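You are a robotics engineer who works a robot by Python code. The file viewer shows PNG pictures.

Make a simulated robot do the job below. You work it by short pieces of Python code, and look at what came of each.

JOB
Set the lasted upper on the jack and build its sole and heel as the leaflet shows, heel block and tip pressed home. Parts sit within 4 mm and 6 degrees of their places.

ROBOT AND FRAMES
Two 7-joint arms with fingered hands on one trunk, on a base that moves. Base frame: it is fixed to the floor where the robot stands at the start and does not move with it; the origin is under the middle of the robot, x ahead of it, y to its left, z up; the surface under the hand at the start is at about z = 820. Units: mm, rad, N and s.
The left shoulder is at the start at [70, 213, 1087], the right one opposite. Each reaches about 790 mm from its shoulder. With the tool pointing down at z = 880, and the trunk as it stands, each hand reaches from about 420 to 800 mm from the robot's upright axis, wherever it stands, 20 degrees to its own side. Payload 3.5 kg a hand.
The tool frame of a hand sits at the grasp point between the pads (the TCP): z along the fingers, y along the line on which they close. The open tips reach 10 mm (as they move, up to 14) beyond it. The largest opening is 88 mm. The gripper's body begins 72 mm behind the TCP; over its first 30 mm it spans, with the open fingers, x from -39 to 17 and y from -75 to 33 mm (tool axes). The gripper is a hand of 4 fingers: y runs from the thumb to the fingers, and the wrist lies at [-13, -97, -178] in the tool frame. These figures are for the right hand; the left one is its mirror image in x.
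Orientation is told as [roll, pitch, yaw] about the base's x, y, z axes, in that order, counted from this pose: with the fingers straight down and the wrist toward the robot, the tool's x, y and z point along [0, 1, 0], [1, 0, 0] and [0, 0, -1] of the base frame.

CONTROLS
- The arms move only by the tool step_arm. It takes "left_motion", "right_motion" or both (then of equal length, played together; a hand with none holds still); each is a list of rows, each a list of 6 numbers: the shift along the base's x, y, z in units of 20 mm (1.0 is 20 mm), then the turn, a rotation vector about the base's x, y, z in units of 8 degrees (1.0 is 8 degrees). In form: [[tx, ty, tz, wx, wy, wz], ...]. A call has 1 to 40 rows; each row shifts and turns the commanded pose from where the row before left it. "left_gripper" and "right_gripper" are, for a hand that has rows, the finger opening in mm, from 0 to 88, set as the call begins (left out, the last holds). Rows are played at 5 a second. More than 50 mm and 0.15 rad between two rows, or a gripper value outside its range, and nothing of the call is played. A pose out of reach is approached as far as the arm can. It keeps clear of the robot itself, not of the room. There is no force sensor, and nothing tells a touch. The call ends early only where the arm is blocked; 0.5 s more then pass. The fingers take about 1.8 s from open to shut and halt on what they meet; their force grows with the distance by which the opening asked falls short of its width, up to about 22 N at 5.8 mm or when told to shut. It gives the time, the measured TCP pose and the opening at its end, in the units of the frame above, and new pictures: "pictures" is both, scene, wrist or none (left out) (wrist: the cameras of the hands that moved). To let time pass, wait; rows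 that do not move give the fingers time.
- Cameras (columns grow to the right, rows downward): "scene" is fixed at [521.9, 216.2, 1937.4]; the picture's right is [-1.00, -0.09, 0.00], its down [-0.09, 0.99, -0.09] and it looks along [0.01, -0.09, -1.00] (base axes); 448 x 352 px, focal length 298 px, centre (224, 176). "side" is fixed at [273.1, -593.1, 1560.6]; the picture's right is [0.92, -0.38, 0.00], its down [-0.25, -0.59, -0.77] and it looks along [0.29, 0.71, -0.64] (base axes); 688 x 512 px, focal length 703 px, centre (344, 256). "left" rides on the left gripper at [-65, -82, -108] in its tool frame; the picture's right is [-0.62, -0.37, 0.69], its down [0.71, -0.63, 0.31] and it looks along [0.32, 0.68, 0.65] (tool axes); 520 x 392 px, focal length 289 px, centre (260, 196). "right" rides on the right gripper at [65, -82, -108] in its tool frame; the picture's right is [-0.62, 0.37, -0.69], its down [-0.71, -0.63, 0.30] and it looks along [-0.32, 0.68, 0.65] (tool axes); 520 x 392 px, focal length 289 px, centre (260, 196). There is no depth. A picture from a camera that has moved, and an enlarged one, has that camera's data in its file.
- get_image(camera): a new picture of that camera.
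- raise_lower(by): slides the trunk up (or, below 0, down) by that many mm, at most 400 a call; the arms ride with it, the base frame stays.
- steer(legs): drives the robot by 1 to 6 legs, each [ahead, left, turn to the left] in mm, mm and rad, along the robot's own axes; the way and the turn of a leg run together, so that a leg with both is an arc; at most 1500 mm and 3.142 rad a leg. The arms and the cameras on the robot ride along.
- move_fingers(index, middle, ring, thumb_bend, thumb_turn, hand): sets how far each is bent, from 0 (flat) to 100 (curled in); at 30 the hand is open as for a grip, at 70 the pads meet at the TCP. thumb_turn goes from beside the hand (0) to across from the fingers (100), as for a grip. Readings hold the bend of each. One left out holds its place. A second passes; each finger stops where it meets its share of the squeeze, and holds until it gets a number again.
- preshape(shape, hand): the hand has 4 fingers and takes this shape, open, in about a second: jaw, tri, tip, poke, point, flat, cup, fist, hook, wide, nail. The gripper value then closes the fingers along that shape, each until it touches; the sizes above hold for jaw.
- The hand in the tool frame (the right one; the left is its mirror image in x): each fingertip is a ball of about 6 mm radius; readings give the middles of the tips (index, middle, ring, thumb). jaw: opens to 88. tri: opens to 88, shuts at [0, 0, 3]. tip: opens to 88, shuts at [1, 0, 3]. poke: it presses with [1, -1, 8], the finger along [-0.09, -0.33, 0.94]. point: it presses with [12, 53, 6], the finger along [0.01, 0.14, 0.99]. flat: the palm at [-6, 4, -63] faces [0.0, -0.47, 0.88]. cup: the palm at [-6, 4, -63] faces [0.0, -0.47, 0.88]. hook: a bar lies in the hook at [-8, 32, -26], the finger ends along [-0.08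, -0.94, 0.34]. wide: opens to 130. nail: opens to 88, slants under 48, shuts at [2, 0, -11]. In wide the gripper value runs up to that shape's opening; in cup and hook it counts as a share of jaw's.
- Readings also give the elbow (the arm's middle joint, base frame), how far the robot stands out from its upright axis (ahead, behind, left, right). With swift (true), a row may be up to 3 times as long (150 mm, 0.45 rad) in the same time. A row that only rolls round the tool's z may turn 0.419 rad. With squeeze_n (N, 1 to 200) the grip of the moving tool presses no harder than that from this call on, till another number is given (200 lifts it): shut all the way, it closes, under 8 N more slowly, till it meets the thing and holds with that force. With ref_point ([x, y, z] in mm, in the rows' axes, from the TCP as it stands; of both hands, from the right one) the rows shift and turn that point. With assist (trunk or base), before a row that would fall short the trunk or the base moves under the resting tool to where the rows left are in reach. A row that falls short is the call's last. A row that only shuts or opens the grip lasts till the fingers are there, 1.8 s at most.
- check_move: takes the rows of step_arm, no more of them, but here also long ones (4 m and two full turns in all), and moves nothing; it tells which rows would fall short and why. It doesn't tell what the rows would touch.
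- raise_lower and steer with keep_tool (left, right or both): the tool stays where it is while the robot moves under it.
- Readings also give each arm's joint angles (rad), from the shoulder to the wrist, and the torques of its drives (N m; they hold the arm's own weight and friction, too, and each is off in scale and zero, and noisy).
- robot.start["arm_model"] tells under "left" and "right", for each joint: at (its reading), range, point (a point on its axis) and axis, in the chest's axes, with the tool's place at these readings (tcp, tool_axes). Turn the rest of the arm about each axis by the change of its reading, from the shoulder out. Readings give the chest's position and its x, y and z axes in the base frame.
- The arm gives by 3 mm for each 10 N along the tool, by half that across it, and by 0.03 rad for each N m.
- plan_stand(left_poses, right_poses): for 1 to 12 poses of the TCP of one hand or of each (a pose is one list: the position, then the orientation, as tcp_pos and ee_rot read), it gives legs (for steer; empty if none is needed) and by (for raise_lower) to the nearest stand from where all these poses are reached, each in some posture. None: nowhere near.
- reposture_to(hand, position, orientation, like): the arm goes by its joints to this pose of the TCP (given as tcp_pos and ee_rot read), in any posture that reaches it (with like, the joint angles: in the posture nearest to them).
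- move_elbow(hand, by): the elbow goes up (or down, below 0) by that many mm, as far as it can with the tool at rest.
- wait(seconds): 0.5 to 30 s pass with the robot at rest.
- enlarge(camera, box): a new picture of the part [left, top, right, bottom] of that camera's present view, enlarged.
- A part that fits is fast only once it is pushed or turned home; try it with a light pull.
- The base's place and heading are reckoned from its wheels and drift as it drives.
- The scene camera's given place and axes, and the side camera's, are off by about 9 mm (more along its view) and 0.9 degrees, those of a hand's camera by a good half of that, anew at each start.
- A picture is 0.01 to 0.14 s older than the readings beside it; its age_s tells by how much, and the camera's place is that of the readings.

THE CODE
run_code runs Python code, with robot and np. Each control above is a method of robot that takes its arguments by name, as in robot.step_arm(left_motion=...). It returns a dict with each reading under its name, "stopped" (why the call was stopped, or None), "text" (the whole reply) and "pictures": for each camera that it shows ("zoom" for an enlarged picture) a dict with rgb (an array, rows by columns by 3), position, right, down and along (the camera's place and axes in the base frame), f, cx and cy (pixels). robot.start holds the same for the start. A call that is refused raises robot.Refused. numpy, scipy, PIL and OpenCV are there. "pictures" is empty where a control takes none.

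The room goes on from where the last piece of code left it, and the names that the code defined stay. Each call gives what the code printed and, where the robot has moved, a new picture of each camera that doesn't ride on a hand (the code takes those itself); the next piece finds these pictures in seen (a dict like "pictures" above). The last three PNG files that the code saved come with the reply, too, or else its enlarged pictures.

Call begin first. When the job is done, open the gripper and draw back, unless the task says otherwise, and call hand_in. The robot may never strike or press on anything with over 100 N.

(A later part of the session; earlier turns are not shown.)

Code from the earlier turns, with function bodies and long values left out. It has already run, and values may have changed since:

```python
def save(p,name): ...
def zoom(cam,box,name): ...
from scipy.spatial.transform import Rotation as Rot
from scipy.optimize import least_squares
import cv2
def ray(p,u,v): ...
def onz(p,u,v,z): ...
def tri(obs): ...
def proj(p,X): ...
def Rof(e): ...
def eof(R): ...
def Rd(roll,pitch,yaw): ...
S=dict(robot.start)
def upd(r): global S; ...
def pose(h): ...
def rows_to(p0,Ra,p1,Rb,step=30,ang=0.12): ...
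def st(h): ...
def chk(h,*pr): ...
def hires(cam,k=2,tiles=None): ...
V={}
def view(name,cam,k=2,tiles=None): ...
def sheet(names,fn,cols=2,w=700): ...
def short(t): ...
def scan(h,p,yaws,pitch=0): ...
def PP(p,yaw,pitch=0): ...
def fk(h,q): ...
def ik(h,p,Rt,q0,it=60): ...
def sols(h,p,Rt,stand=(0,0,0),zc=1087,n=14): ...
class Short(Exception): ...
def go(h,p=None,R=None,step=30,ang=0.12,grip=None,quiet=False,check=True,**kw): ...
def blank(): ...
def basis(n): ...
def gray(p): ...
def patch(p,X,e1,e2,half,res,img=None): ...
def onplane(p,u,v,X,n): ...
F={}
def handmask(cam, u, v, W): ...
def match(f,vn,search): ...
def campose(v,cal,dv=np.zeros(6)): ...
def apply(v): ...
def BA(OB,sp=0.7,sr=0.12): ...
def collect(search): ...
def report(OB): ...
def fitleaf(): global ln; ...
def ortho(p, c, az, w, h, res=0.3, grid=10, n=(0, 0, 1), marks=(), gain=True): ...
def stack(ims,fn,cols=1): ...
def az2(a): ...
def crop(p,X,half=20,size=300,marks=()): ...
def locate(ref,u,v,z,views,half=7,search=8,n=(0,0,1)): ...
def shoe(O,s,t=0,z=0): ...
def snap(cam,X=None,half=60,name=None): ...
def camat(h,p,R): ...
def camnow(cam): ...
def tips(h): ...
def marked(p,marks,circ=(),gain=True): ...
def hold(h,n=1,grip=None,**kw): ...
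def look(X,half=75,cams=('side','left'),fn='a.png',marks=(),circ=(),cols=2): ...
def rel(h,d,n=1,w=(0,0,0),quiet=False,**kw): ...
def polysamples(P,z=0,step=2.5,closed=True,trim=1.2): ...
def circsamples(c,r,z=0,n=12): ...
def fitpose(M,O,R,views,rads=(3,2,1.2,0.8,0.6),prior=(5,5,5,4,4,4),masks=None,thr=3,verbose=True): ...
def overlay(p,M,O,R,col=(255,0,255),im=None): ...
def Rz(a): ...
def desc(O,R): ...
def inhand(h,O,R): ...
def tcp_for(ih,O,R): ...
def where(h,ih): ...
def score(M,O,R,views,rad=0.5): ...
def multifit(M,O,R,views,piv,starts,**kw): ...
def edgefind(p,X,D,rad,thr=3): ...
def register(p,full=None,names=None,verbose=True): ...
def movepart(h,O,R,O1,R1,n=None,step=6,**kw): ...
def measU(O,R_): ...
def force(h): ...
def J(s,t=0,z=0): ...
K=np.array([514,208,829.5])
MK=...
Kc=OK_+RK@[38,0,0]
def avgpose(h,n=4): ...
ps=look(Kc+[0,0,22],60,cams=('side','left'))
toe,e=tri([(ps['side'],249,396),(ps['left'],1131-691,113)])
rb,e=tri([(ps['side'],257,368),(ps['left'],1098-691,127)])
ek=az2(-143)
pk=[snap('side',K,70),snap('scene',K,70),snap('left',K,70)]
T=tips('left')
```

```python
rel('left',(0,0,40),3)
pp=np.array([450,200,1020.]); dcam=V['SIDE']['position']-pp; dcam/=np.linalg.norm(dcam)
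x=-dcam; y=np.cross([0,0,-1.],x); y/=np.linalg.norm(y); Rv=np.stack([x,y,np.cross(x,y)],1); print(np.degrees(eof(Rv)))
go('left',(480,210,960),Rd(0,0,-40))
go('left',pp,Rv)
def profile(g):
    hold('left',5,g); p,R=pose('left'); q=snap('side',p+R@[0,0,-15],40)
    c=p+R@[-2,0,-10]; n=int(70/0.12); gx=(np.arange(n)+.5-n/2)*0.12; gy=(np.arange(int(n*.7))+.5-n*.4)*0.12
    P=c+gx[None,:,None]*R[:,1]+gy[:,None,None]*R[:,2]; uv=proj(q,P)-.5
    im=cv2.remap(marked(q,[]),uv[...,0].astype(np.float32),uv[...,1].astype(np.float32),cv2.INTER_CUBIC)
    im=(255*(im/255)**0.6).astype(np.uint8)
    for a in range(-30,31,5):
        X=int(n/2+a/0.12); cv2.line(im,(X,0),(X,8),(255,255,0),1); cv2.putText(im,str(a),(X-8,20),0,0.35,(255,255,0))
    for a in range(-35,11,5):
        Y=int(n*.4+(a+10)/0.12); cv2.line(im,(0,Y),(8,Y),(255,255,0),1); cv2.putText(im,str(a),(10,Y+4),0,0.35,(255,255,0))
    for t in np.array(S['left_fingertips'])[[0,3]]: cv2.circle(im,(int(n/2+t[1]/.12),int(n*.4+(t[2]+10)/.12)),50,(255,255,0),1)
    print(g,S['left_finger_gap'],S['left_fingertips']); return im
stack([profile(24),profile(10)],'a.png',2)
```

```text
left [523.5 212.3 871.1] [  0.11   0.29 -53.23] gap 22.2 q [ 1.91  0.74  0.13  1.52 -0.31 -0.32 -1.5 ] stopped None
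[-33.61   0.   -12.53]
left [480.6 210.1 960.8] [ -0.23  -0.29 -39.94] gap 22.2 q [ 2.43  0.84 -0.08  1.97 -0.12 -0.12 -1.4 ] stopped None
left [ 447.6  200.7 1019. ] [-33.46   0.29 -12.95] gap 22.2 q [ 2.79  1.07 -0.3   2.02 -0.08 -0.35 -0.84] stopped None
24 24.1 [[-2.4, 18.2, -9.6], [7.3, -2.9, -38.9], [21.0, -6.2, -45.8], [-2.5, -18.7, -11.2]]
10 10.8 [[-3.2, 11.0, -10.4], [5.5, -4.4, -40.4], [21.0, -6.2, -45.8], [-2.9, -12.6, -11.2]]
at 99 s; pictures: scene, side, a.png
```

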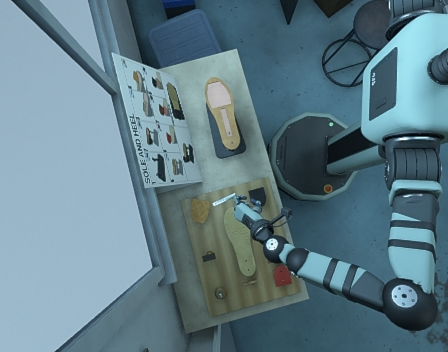

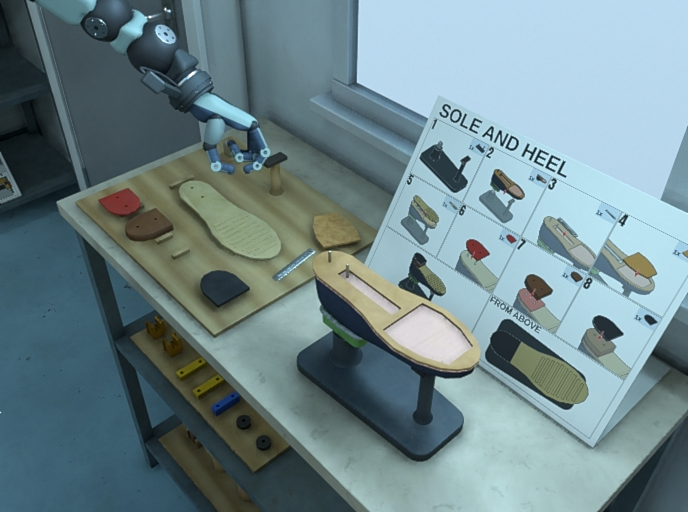

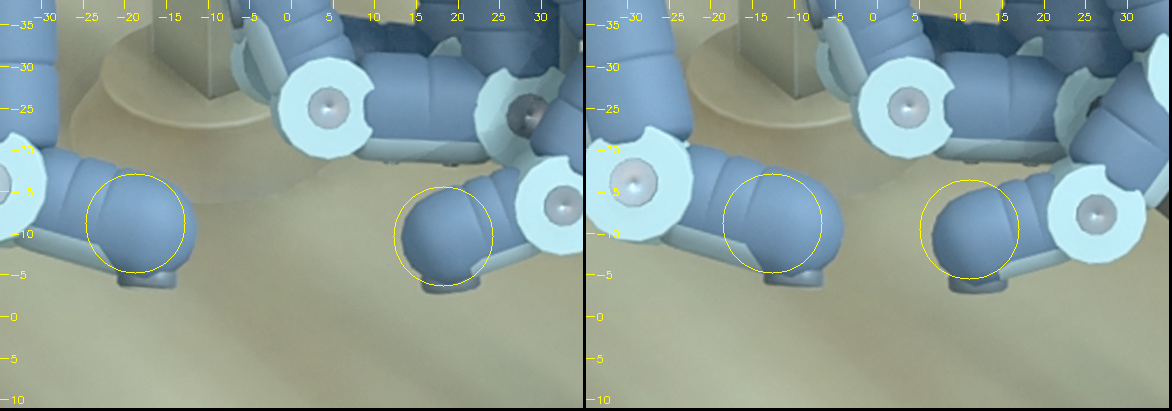

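```python
go('left',(470,300,1020),Rd(0,0,-40))
pk=[snap('side',K,110),snap('scene',K,110)]
print('sole holes moved?',[np.round(match(dict(F[n]),'SIDE',3)-proj(V['SIDE'],F[n]['X']),2) for n in('tr2',)])
V['now']=pk[0]
for n in('tr2','tr3','ck2','tc1'):
    m=match(F[n],'now',4); print(n,None if m is None else onz(pk[0],*m,F[n]['X'][2])-F[n]['X'])
C0=np.array([520,212,829.3])
stack([ortho(q,C0,20,200,130,res=0.29,grid=10) for q in pk],'a.png',2)
```

```text
left [ 470.7  299.  1019.8] [ -0.23  -0.29 -39.65] gap 10.8 q [ 2.73  0.86 -0.37  1.83 -0.13 -0.45 -1.44] stopped None
sole holes moved? [array([-0.11, -0.06])]
tr2 [-0.64  0.86  0.  ]
tr3 [0.52 0.43 0.  ]
ck2 [-0.06 -0.08  0.  ]
tc1 [0.96 0.11 0.  ]
at 101 s; pictures: scene, side, a.png
```

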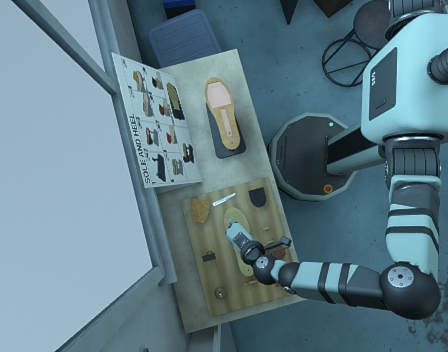

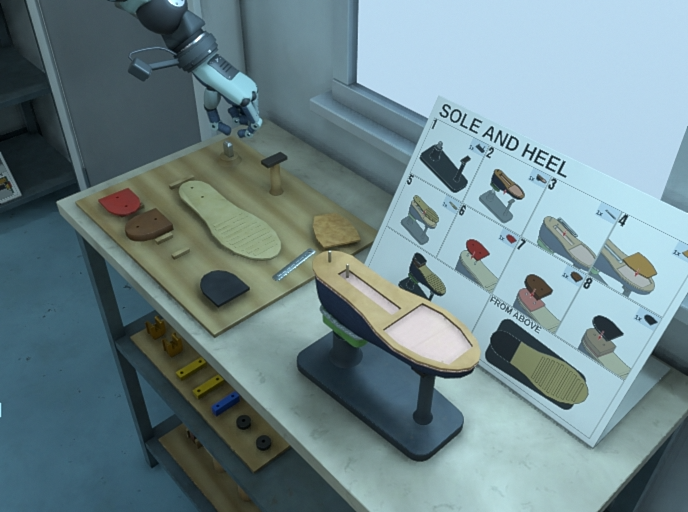

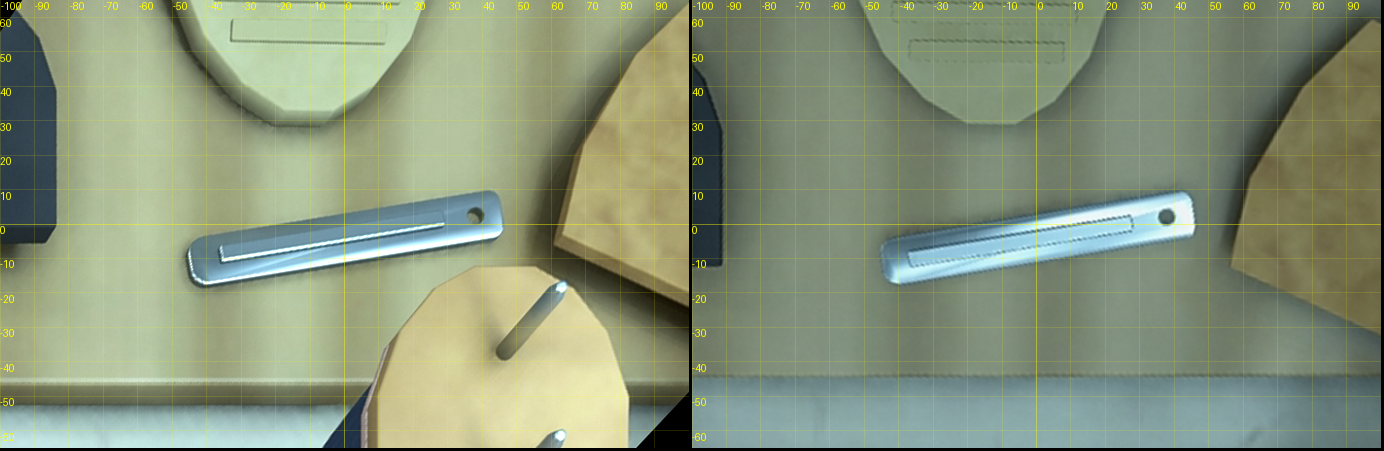

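```python
def grid(x,y,z=829.3): return np.r_[(C0+az2(20)*x+az2(110)*y)[:2],z]
OK_,RK=fitpose(MK,grid(38,2.3),Rz(-151.3),pk,rads=(1,0.7,0.5),prior=(3,3,.3,.1,.1,3)); print(desc(OK_,RK))
azk=Rot.from_matrix(RK).as_euler('xyz',degrees=True)[2]
pin_=OK_+RK@[67,0,0]; Rg=Rd(0,0,azk+90); mid=np.array([-2.5,-0.3,0])
pg=np.r_[pin_[:2],832]-Rg@mid
hold('left',3,21)
Cf=grid(-35,-35); pf=np.r_[(Cf+az2(-85)*(67-38.7))[:2],825]-Rd(0,0,5)@mid
print(pg,pf,short(chk('left',(pg+[0,0,40],Rg),(pg-[0,0,8],Rg),(pf,Rd(0,0,5)),(pf+[0,0,50],Rd(0,0,5)))['text']))
go('left',pg+[0,0,40],Rg); go('left',pg,Rg,step=10); print(S['left_joint torques'])
T=tips('left')
ps=look(pin_+[0,0,8],45,cams=('side','left'),circ=[T[0],T[3]],marks=[pin_])
```

```text
fit n [90, 81] of 90 med 0.14 inl 0.69 dx [-0.14 -0.45  0.85 -4.9  -2.25  0.77]
O [554.58 227.06 829.93] roll,pitch,az [   5.37   -0.41 -150.55]
[498.57 195.08 832.  ] [501.63 141.46 825.  ] ok
left [498.4 194.5 873.6] [  0.34   0.17 -60.73] gap 20.1 q [ 1.96  0.73  0.09  1.62 -0.32 -0.33 -1.62] stopped None
left [497.1 196.6 832.3] [ -0.17  -0.06 -60.73] gap 20.1 q [ 1.78  0.72  0.14  1.5  -0.38 -0.33 -1.62] stopped None
[13.11, -1.16, 2.76, -1.61, -0.89, -0.02, -0.03]
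at 106 s; pictures: scene, side, a.png
```

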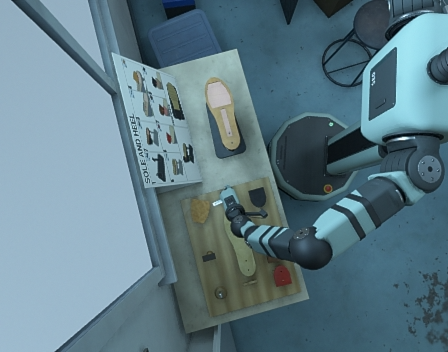

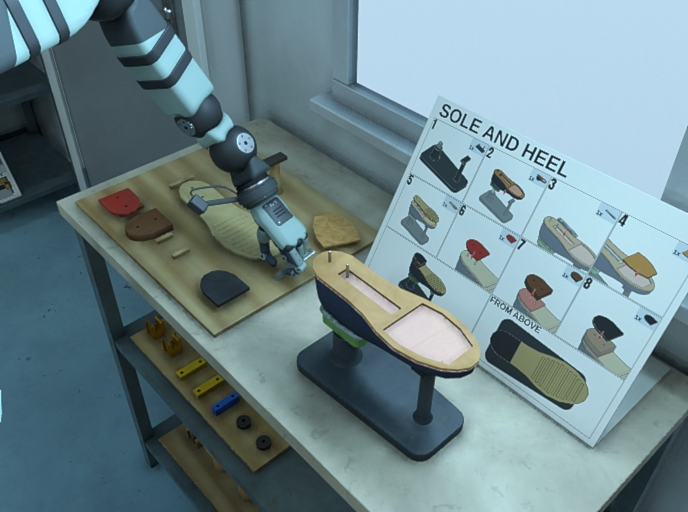

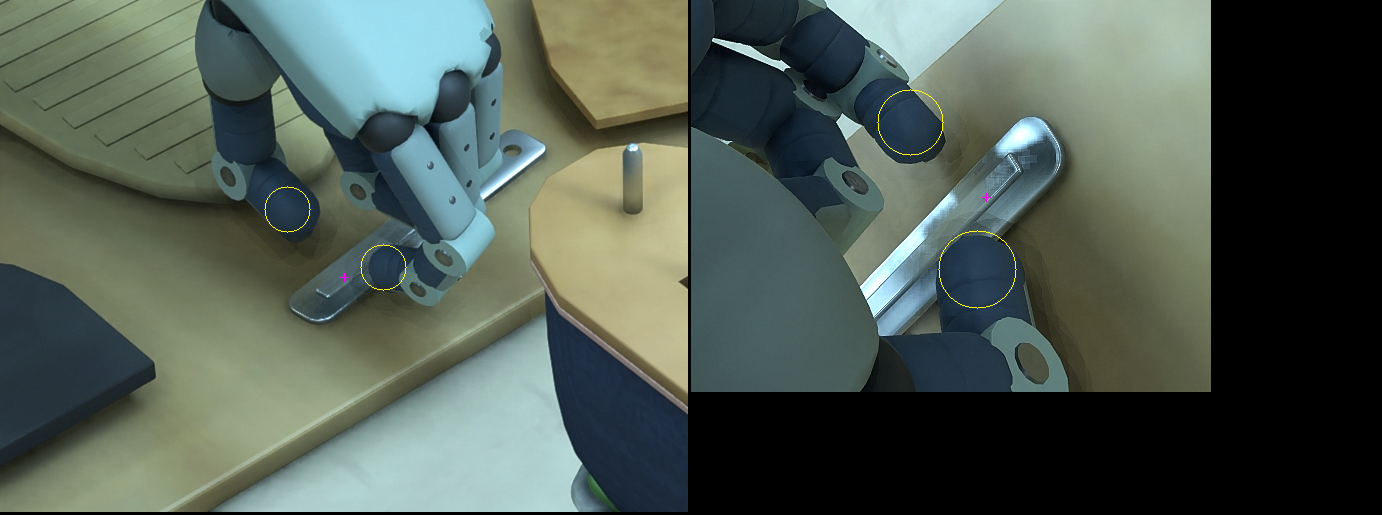

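```python
CMD={'left':list(pose('left')),'right':list(pose('right'))}
CMD['left'][0]=(CMD['left'][0]+pg)/2; CMD['left'][1]=Rg.copy()
def play(h,rows,grip=None,learn=0.25,**kw):
    a={h+'_motion':[[float(x) for x in r] for r in rows]}
    if grip is not None: a[h+'_gripper']=grip
    r=upd(robot.step_arm(**a,**kw)); p,R=CMD[h]
    for w in rows:
        p=p+np.array(w[:3])*20; R=Rot.from_rotvec(np.array(w[3:])*8,degrees=True).as_matrix()@R
    pm,Rm=pose(h)
    if r['stopped']: print('STOPPED',r['stopped'])
    if r['stopped'] or (learn and np.linalg.norm(pm-p)>6): print('resync',pm-p); p,R=pm,Rm
    elif learn and any(np.any(w) for w in rows):
        p=p+learn*(pm-p); R=Rot.from_rotvec(learn*Rot.from_matrix(Rm@R.T).as_rotvec()).as_matrix()@R
    CMD[h]=[p,R]; return r
def st(h):
    print(h,np.array(S[h+'_tcp_pos']),np.degrees(S[h+'_ee_rot']),'cmd',CMD[h][0],'gap',S[h+'_finger_gap'],'tq',np.array(S[h+'_joint torques'])[:5])
def go(h,p=None,R=None,step=30,ang=0.12,grip=None,quiet=False,check=True,**kw):
    p0,Ra=CMD[h]
    rows=rows_to(p0,Ra,p0 if p is None else p,Ra if R is None else R,step,ang)
    for i in range(0,len(rows),40):
        if check:
            t=robot.check_move(**{h+'_motion':rows[i:i+40]})['text']
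            if 'every row' not in t.split('\n')[0]: raise Short(short(t))
        r=play(h,rows[i:i+40],grip,**kw)
        if r['stopped']: break
    if not quiet: st(h)
    return r
def rel(h,d,n=1,w=(0,0,0),quiet=False,**kw):
    r=play(h,[np.r_[np.array(d,float)/20/n,np.array(w,float)/8/n]]*n,**kw)
    if not quiet: st(h)
    return r
def fitpose(M,O,R,views,rads=(3,2,1.2,0.8,0.6),free=(0,1,2,3,4,5),masks=None,thr=3,verbose=True):
    O0,Rq=np.array(O,float),R.copy(); free=list(free); x=np.zeros(len(free)); cen=M[:,:3].mean(0)
    def ps_(xx):
        x=np.zeros(6); x[free]=xx
        Rn=Rot.from_rotvec(x[3:]/57.3).as_matrix()@Rq; return O0+Rq@cen+x[:3]-Rn@cen,Rn
    for rad in rads:
        O,R=ps_(x); ob=[]
        for k,p in enumerate(views):
            idx=np.arange(len(M)) if masks is None or masks[k] is None else np.where(masks[k])[0]
            e=edgefind(p,O+M[idx,:3]@R.T,M[idx,3:]@R.T,rad,thr)
            if e: ob.append((p,idx[[a[0] for a in e]],np.array([a[1] for a in e]),np.array([a[2] for a in e]),np.array([a[3] for a in e])))
        def res(x):
            O,R=ps_(x)
            return np.concatenate([x*0.04]+[((proj(p,O+M[i,:3]@R.T)-uv)*nn).sum(1)/sc for p,i,uv,nn,sc in ob])
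        s=least_squares(res,x,loss='cauchy',f_scale=max(0.2,rad/4)); x=s.x
    r=np.abs(s.fun[len(free):])
    if verbose: print('fit n',[len(o[1]) for o in ob],'of',len(M),'med %.2f'%np.median(r),'inl %.2f'%(r<0.3).mean(),'dx',x)
    return ps_(x)
go('left',pg-[0,0,5],Rg,step=3)
for i in range(4):
    rel('left',(0,0,-1.2),2,learn=0)
    if S['left_joint torques'][0]<11.8: break
hold('left',6,0,squeeze_n=5); st('left'); print(S['left_fingertips'])
ps=look(pin_+[0,0,4],45,cams=('side','left'))
```

```text
left [501.1 193.5 825.2] [ -0.17  -0.06 -60.73] cmd [499.2  194.69 826.55] gap 20.1 tq [12.79 -1.57  2.86 -1.76 -0.86]
left [499.1 194.6 824.6] [ -0.06  -0.06 -60.73] cmd [499.2  194.69 825.35] gap 20.2 tq [12.14 -1.87  2.85 -1.7  -0.78]
left [498.1 194.9 824.9] [ -0.06  -0.06 -60.73] cmd [499.2  194.69 824.15] gap 21.2 tq [11.68 -1.8   2.55 -1.56 -0.59]
left [498.3 195.2 825.1] [ -0.06  -0.06 -60.73] cmd [499.2  194.69 824.15] gap 9.4 tq [11.95 -1.1   2.06 -1.24 -0.39]
[[-2.8, 8.6, -9.8], [7.6, -3.8, -45.9], [21.0, -5.9, -51.5], [-1.8, -13.1, -11.6]]
at 110 s; pictures: scene, side, a.png
```

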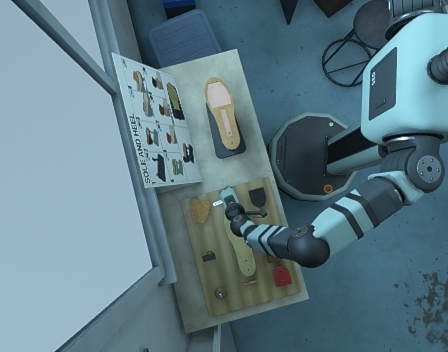

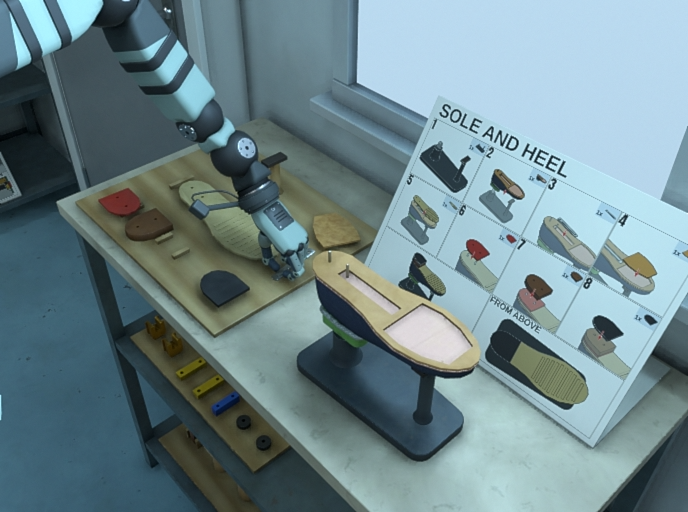

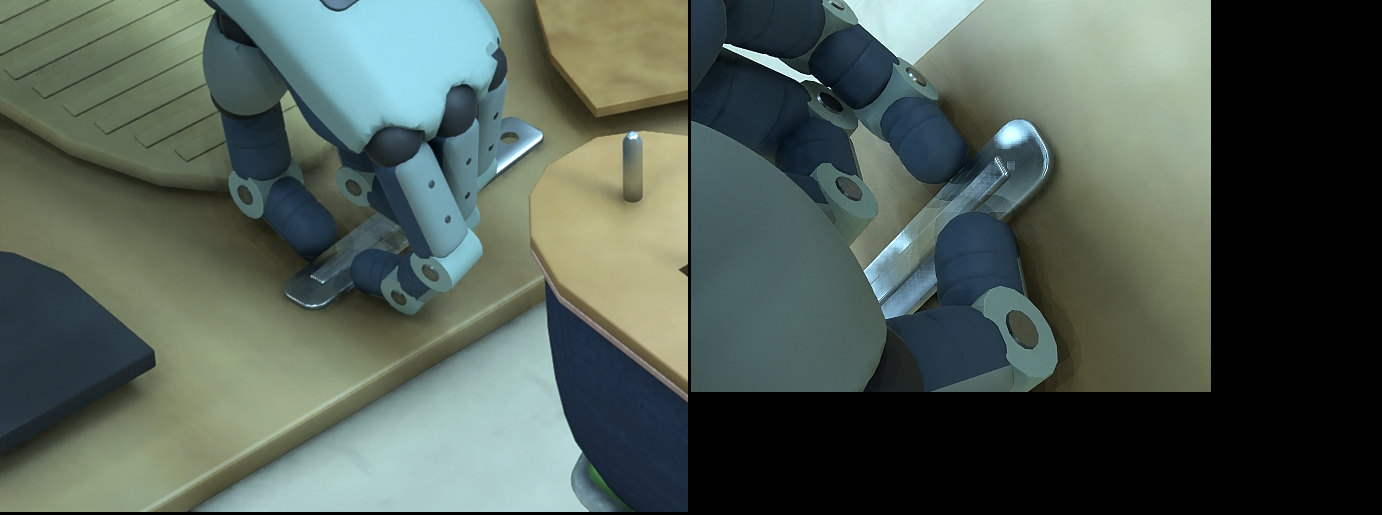

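```python
rel('left',(0,0,2.3),2,learn=0)
p0=CMD['left'][0].copy(); pf[2]=p0[2]
go('left',(p0+pf)/2,Rd(0,0,-28),step=4,ang=0.06,learn=0)
pk=[snap('side',K,110),snap('scene',K,110)]
stack([ortho(q,grid(-10,-20),20,160,130,res=0.29,grid=10) for q in pk]+[marked(snap('left',pose('left')[0],70),[])],'a.png',3)
```

```text
left [500.4 196.  825.2] [ -0.17   0.06 -60.73] cmd [499.2  194.69 826.45] gap 9.0 tq [12.41 -1.8   3.08 -2.   -0.8 ]
left [500.1 167.5 824.5] [  0.06  -0.17 -28.02] cmd [500.41 168.08 826.45] gap 8.2 tq [11.88 -1.84  3.77 -0.56 -0.77]
at 113 s; pictures: scene, side, a.png
```

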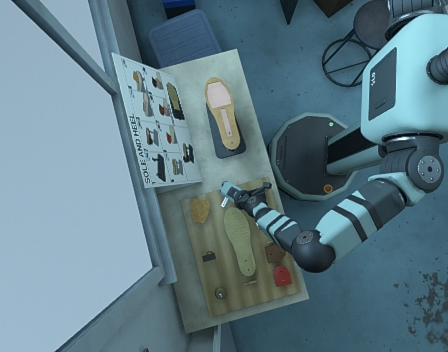

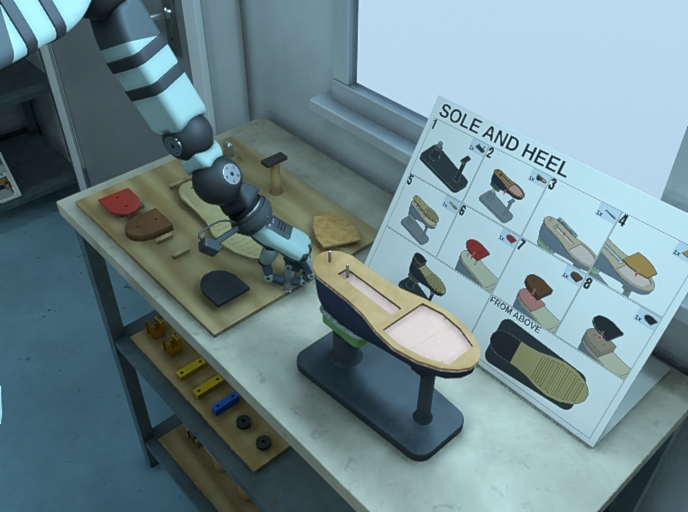

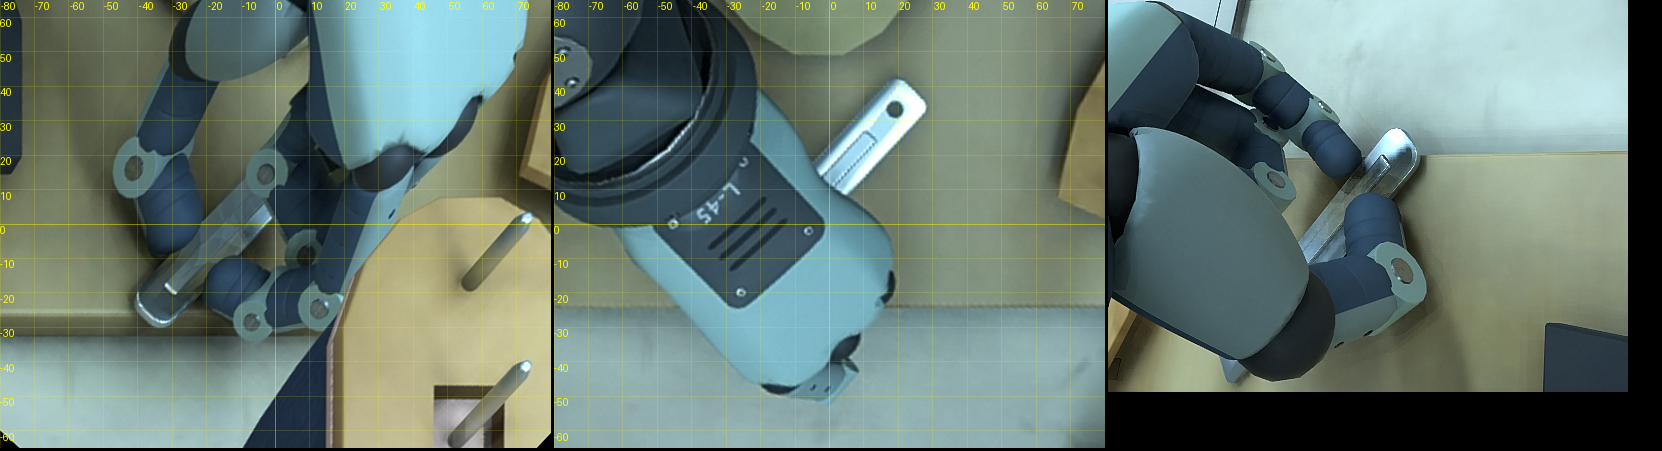

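```python
rel('left',(0,0,1.0),2,learn=0)
pf[2]=CMD['left'][0][2]
go('left',pf,Rd(0,0,5),step=4,ang=0.06,learn=0)
pk=[snap('side',grid(-35,-40),80),snap('scene',grid(-35,-40),80)]
stack([ortho(q,grid(-35,-35),20,100,130,res=0.29,grid=10) for q in pk]+[marked(snap('left',pose('left')[0],70),[])],'a.png',3)
```

```text
left [499.8 167.3 824.6] [  0.06  -0.23 -28.07] cmd [500.41 168.08 827.45] gap 8.2 tq [12.58 -1.89  3.66 -0.45 -0.74]
left [501.7 139.9 827.6] [ 0.06 -0.06  5.1 ] cmd [501.63 141.46 827.45] gap 8.1 tq [13.04 -1.02  4.05 -0.1  -0.41]
at 116 s; pictures: scene, side, a.png
```

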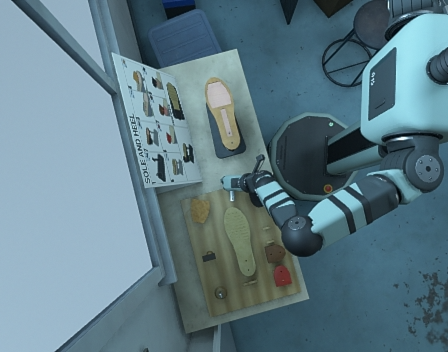

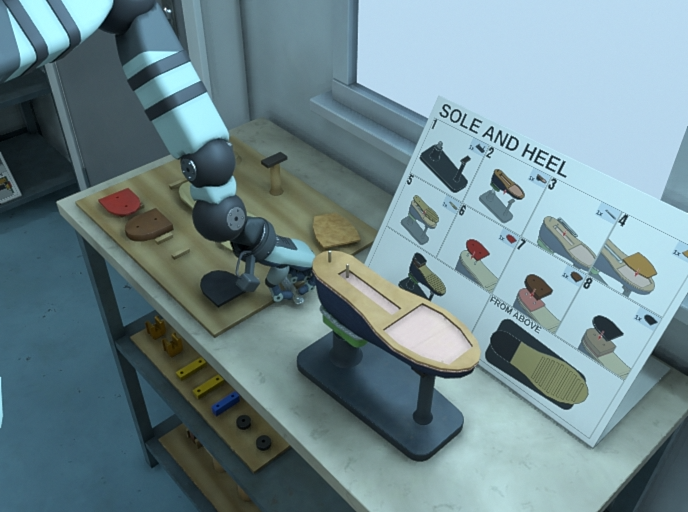

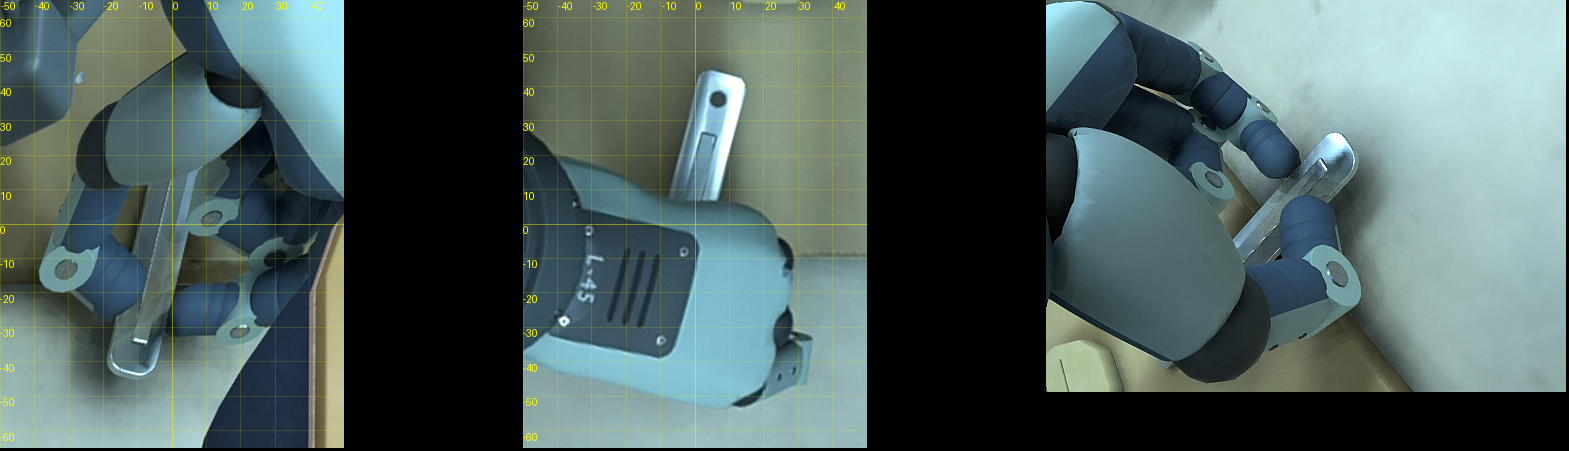

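```python
rel('left',(0,0,-2.3),2,learn=0)
hold('left',5,24); st('left')
rel('left',(0,0,45),4)
upd(robot.preshape(shape='tri',hand='left')); print(S['left_fingertips'])
for g in (13,28):
    hold('left',8,g,squeeze_n=12); print(g,S['left_finger_gap'],S['left_fingertips'])
pk=[snap('side',grid(-35,-40),80),snap('scene',grid(-35,-40),80),snap('left',grid(-35,-40),60)]
stack([ortho(q,grid(-35,-35),20,100,130,res=0.29,grid=10) for q in pk]+[marked(snap('left',pose('left')[0],50),[])],'a.png',4)
```

```text
left [501.1 141.7 824.7] [0.06 0.   4.98] cmd [501.63 141.46 825.15] gap 8.1 tq [12.55 -0.93  4.07 -0.18 -0.44]
left [502.5 139.8 824.9] [ 0.06 -0.06  4.98] cmd [501.63 141.46 825.15] gap 23.4 tq [12.57 -0.55  4.19 -0.13 -0.41]
left [501.5 142.  868. ] [ 0.06 -0.06  4.98] cmd [501.6  141.6  869.61] gap 23.4 tq [11.79 -1.76  4.64 -0.24 -0.34]
[[-5.1, 48.0, 2.9], [7.1, 46.4, 4.1], [21.6, -5.7, -46.6], [-1.5, -48.5, 1.4]]
13 11.7 [[-8.4, 12.5, 4.7], [7.3, 13.2, 3.1], [21.6, -5.7, -46.6], [-0.4, -13.2, 3.3]]
28 25.1 [[-7.8, 20.7, 3.7], [7.2, 19.1, 3.0], [21.6, -5.7, -46.6], [-0.9, -20.2, 2.8]]
at 126 s; pictures: scene, side
```

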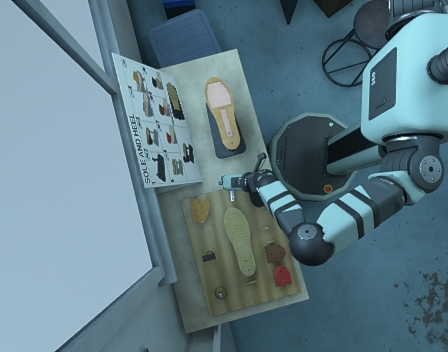

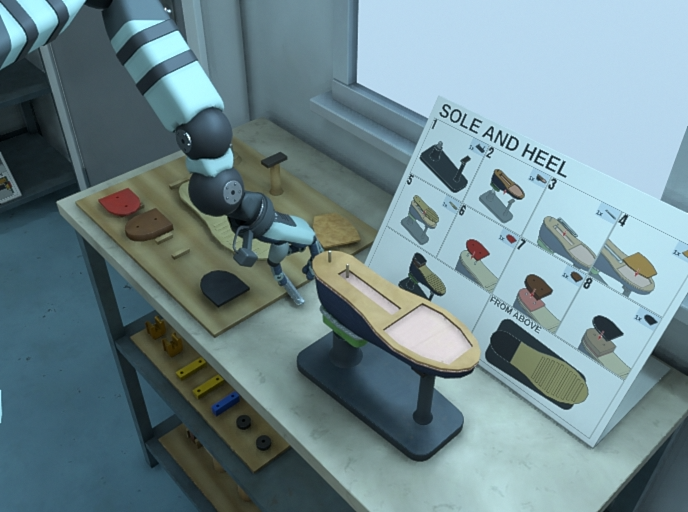

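View /workdir/runs/start0/a.png

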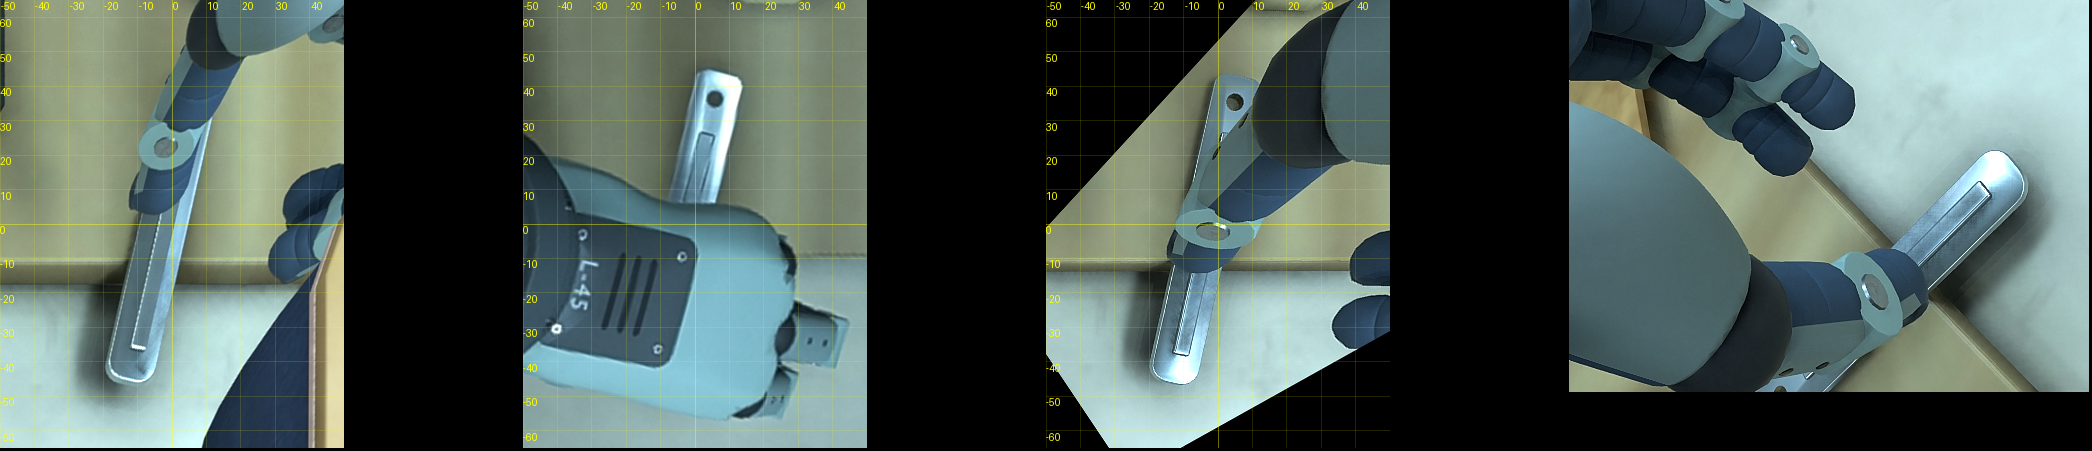

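```python
OK_,RK=fitpose(MK,grid(-35+5.6,-35+36),Rz(-82.8),pk[:2],rads=(1,0.7,0.5),free=(0,1,5)); print(desc(OK_,RK))
def azof(R): return Rot.from_matrix(R).as_euler('xyz',degrees=True)[2]
Rg=Rd(0,0,azof(RK)+90); pg=OK_+RK@[61,0,0]; pg[2]=832.3
hold('left',3,25)
go('left',pg+[0,0,15],Rg,step=10); go('left',pg,Rg,step=4)
T=tips('left')
ps=look(pg,40,cams=('side','left'),circ=[T[0],T[1],T[3]])
```

```text
fit n [57, 60] of 90 med 0.16 inl 0.70 dx [0.22 0.46 0.35]
O [492.07 203.32 829.3 ] roll,pitch,az [  0.     0.   -82.45]
left [500.5 142.7 846.7] [ 0.11 -0.11  7.79] cmd [500.19 142.81 847.15] gap 23.2 tq [12.29 -0.67  4.26 -0.31 -0.45]
left [500.1 143.  832.3] [ 0.11 -0.11  7.68] cmd [500.09 142.89 832.3 ] gap 23.2 tq [12.47 -0.14  4.18 -0.01 -0.38]
at 130 s; pictures: scene, side, a.png
```

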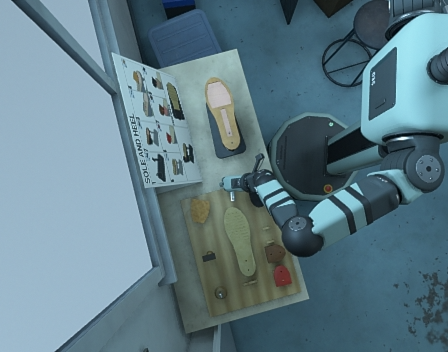

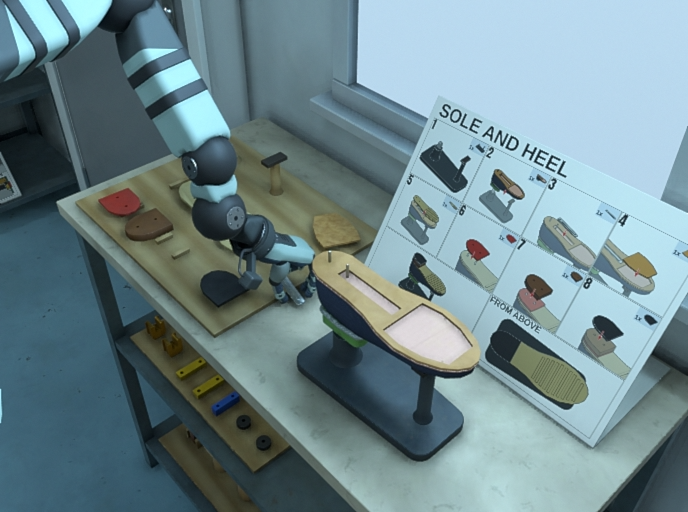

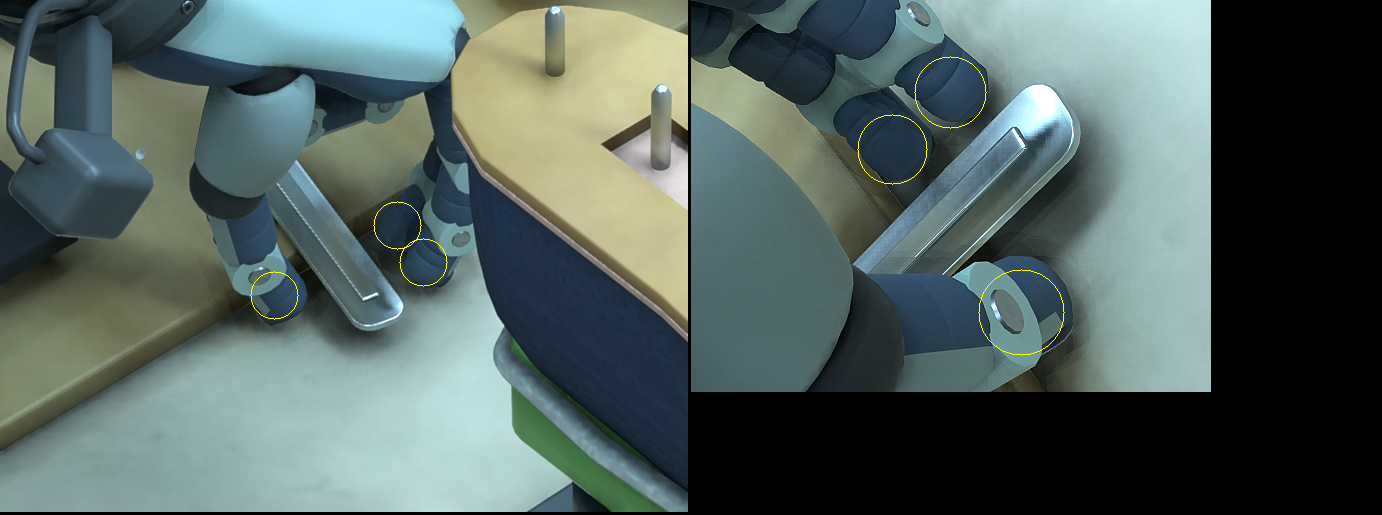

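```python
hold('left',7,0,squeeze_n=7); st('left'); print(S['left_fingertips'])
a=snap('side',pg+RK@[-20,0,0],60)
rel('left',(0,0,15),5); print(S['left_fingertips'])
b=snap('side',pg+RK@[-20,0,10],60); c=snap('left',pg+[0,0,15],70)
stack([marked(a,[]),marked(b,[]),marked(c,[])],'a.png',2)
```

```text
left [500.  143.1 832.3] [ 0.11 -0.11  7.68] cmd [500.09 142.89 832.3 ] gap 0.1 tq [12.6  -0.73  4.27 -0.13 -0.34]
[[-7.2, 3.9, 2.5], [7.1, 1.4, 2.8], [20.9, -5.4, -48.0], [0.1, -7.0, 1.6]]
left [500.8 141.8 847.7] [ 0.11 -0.11  7.68] cmd [500.26 142.61 847.4 ] gap 0.1 tq [12.13 -0.99  4.47 -0.39 -0.35]
[[-7.4, 0.8, 2.2], [7.6, 1.2, 2.4], [21.2, -5.5, -53.7], [-0.7, -4.2, 2.0]]
at 133 s; pictures: scene, side, a.png
```

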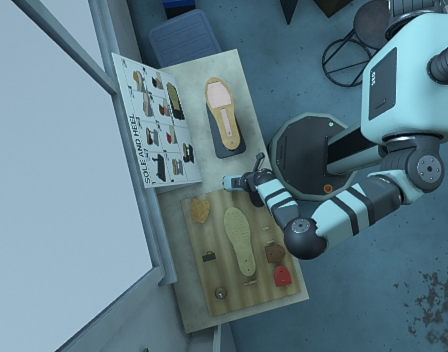

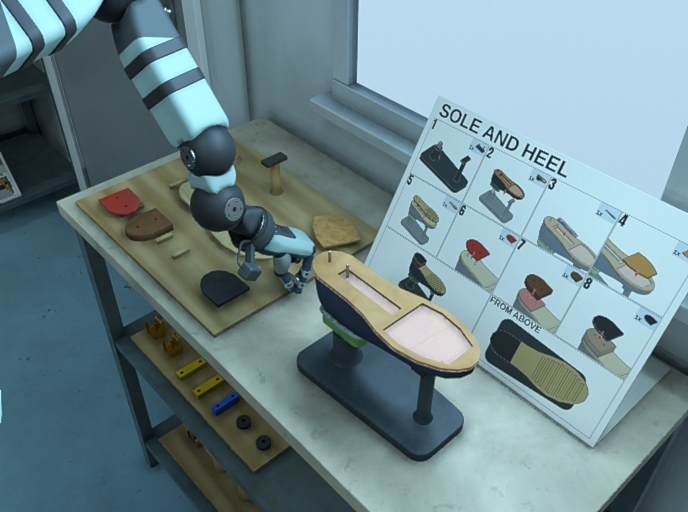

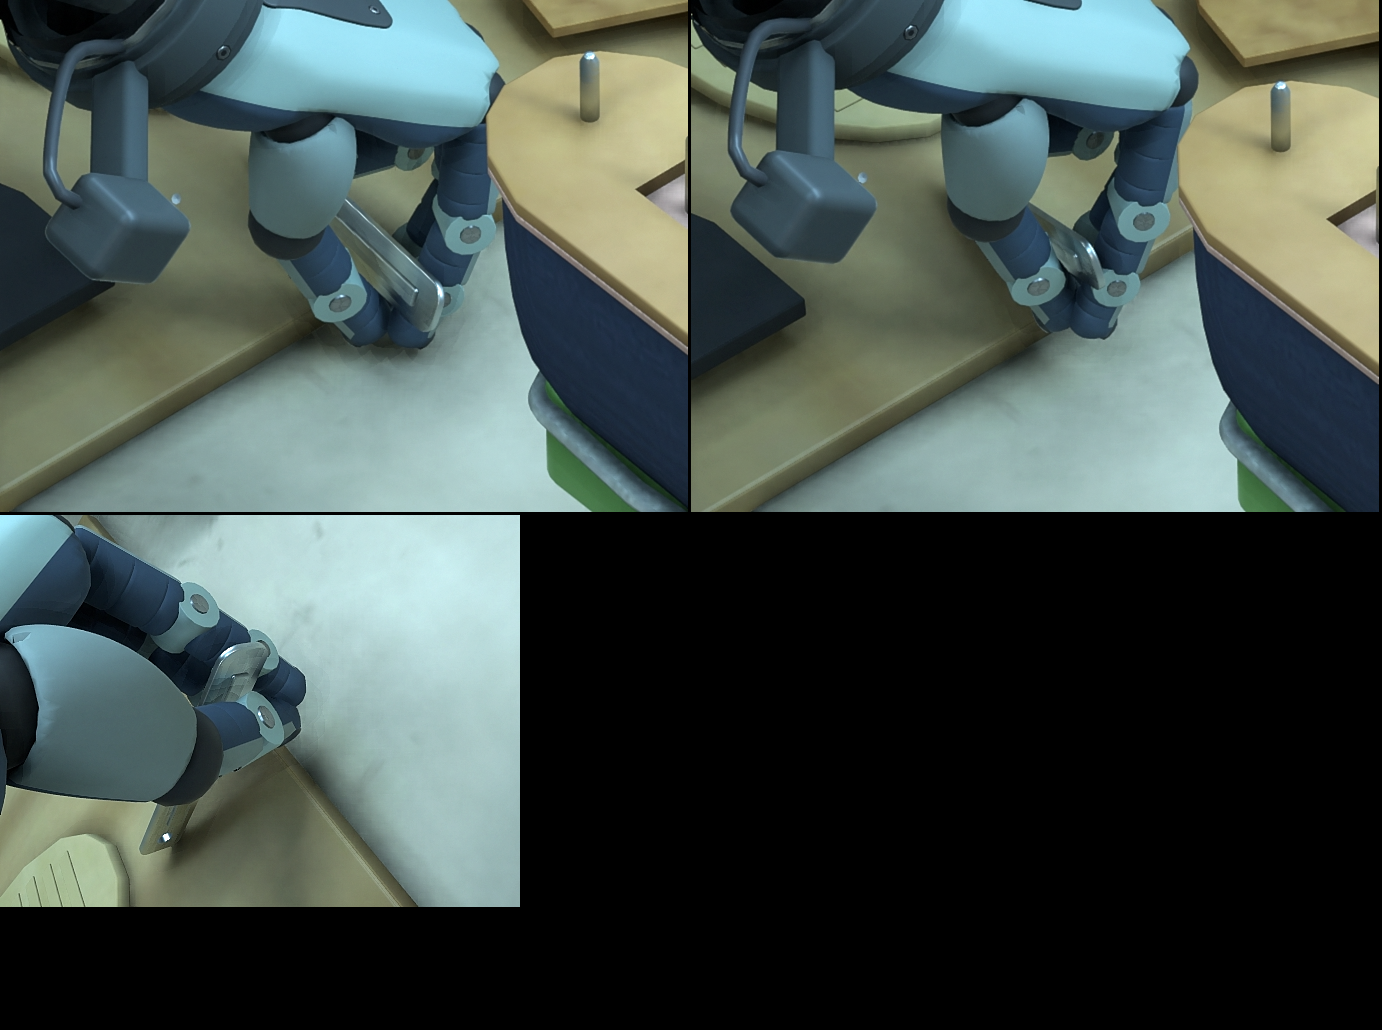

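```python
hl=onz(c,166,837-515,831); print('hole',hl,(hl-C0)@az2(20),(hl-C0)@az2(110))
rel('left',RK@[-3,0,0]+[0,0,-15],6)
pk=[snap('side',grid(-35,-40),60),snap('scene',grid(-35,-40),80),snap('left',grid(-35,-40),80)]
stack([marked(pk[0],[]),marked(pk[2],[]),ortho(pk[1],grid(-35,-35),20,100,130,res=0.29,grid=10),ortho(pk[2],grid(-35,-35),20,100,130,res=0.29,grid=10)],'a.png',2)
```

```text
hole [494.   206.23 831.  ] -26.406829594903716 3.4659534232765505
left [500.4 143.7 833.1] [ 0.11 -0.11  7.68] cmd [500.   145.12 832.58] gap 0.1 tq [11.03 -0.56  2.92 -0.45  0.18]
at 135 s; pictures: scene, side, a.png
```

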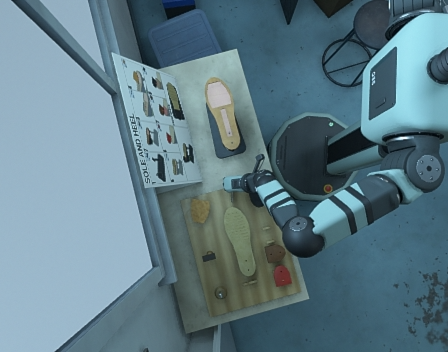

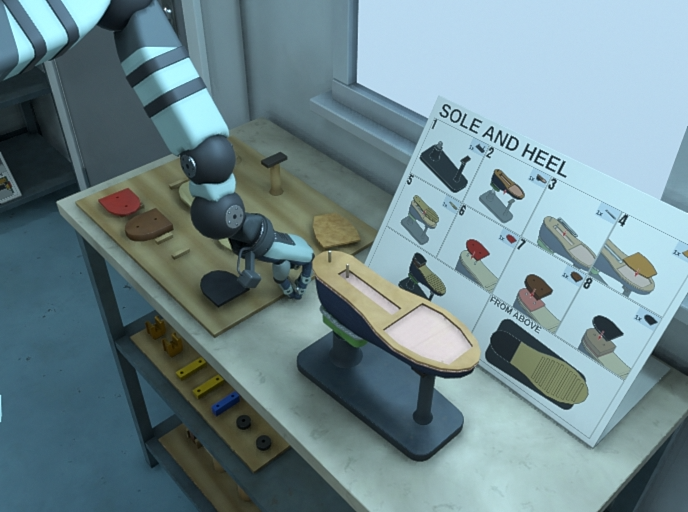

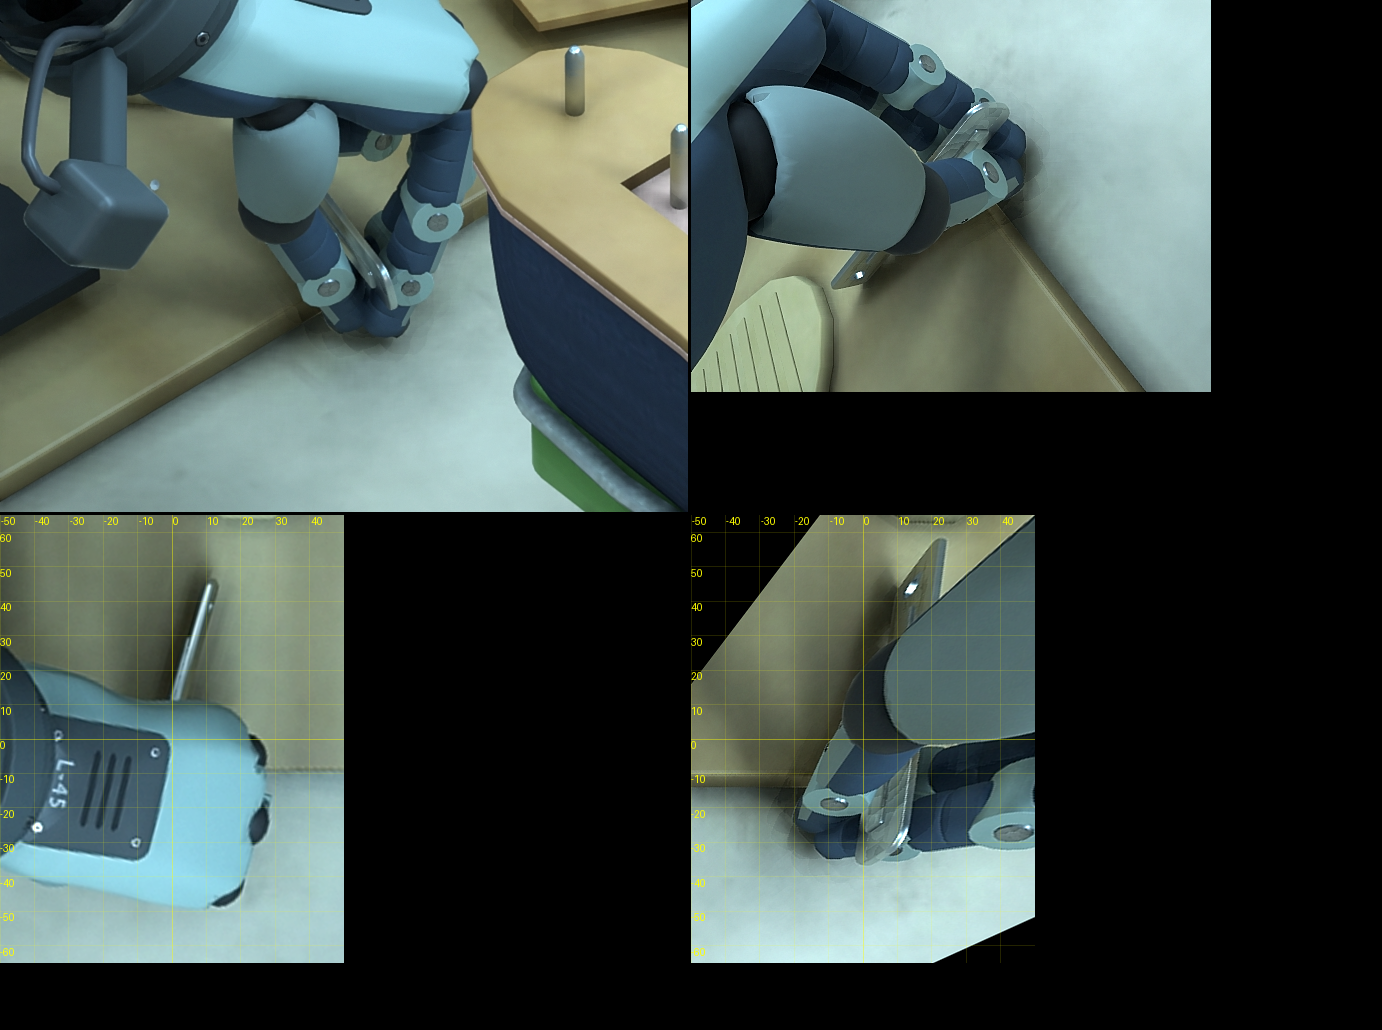

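```python
ek=az2(-84)
rel('left',ek*2.5+[0,0,5],3)
p0,Ra=CMD['left']; piv=p0+Ra@[0,0,3]
D=Rot.from_rotvec(-ek*np.radians(35)).as_matrix(); print('tool z after',D@Ra[:,2])
go('left',piv+D@(p0-piv),D@Ra,step=4,ang=0.05)
pk=[snap('side',grid(-35,-40),60),snap('scene',grid(-35,-40),80),snap('left',grid(-35,-40),80)]
stack([marked(pk[0],[]),marked(pk[2],[]),ortho(pk[1],grid(-35,-35),20,100,130,res=0.29,grid=10),ortho(pk[2],grid(-35,-35),20,100,130,res=0.29,grid=10)],'a.png',2)
```

```text
left [500.  143.9 836.3] [ 0.17 -0.23  7.79] cmd [500.2  142.95 837.26] gap 0.1 tq [12.61 -0.95  4.44 -0.2  -0.41]
tool z after [-0.57 -0.06 -0.82]
left [502.4 142.7 838.1] [ 1.03 34.84  8.08] cmd [502.03 143.02 837.06] gap 0.1 tq [15.63  0.    3.98 -1.55 -0.08]
at 139 s; pictures: scene, side, a.png
```

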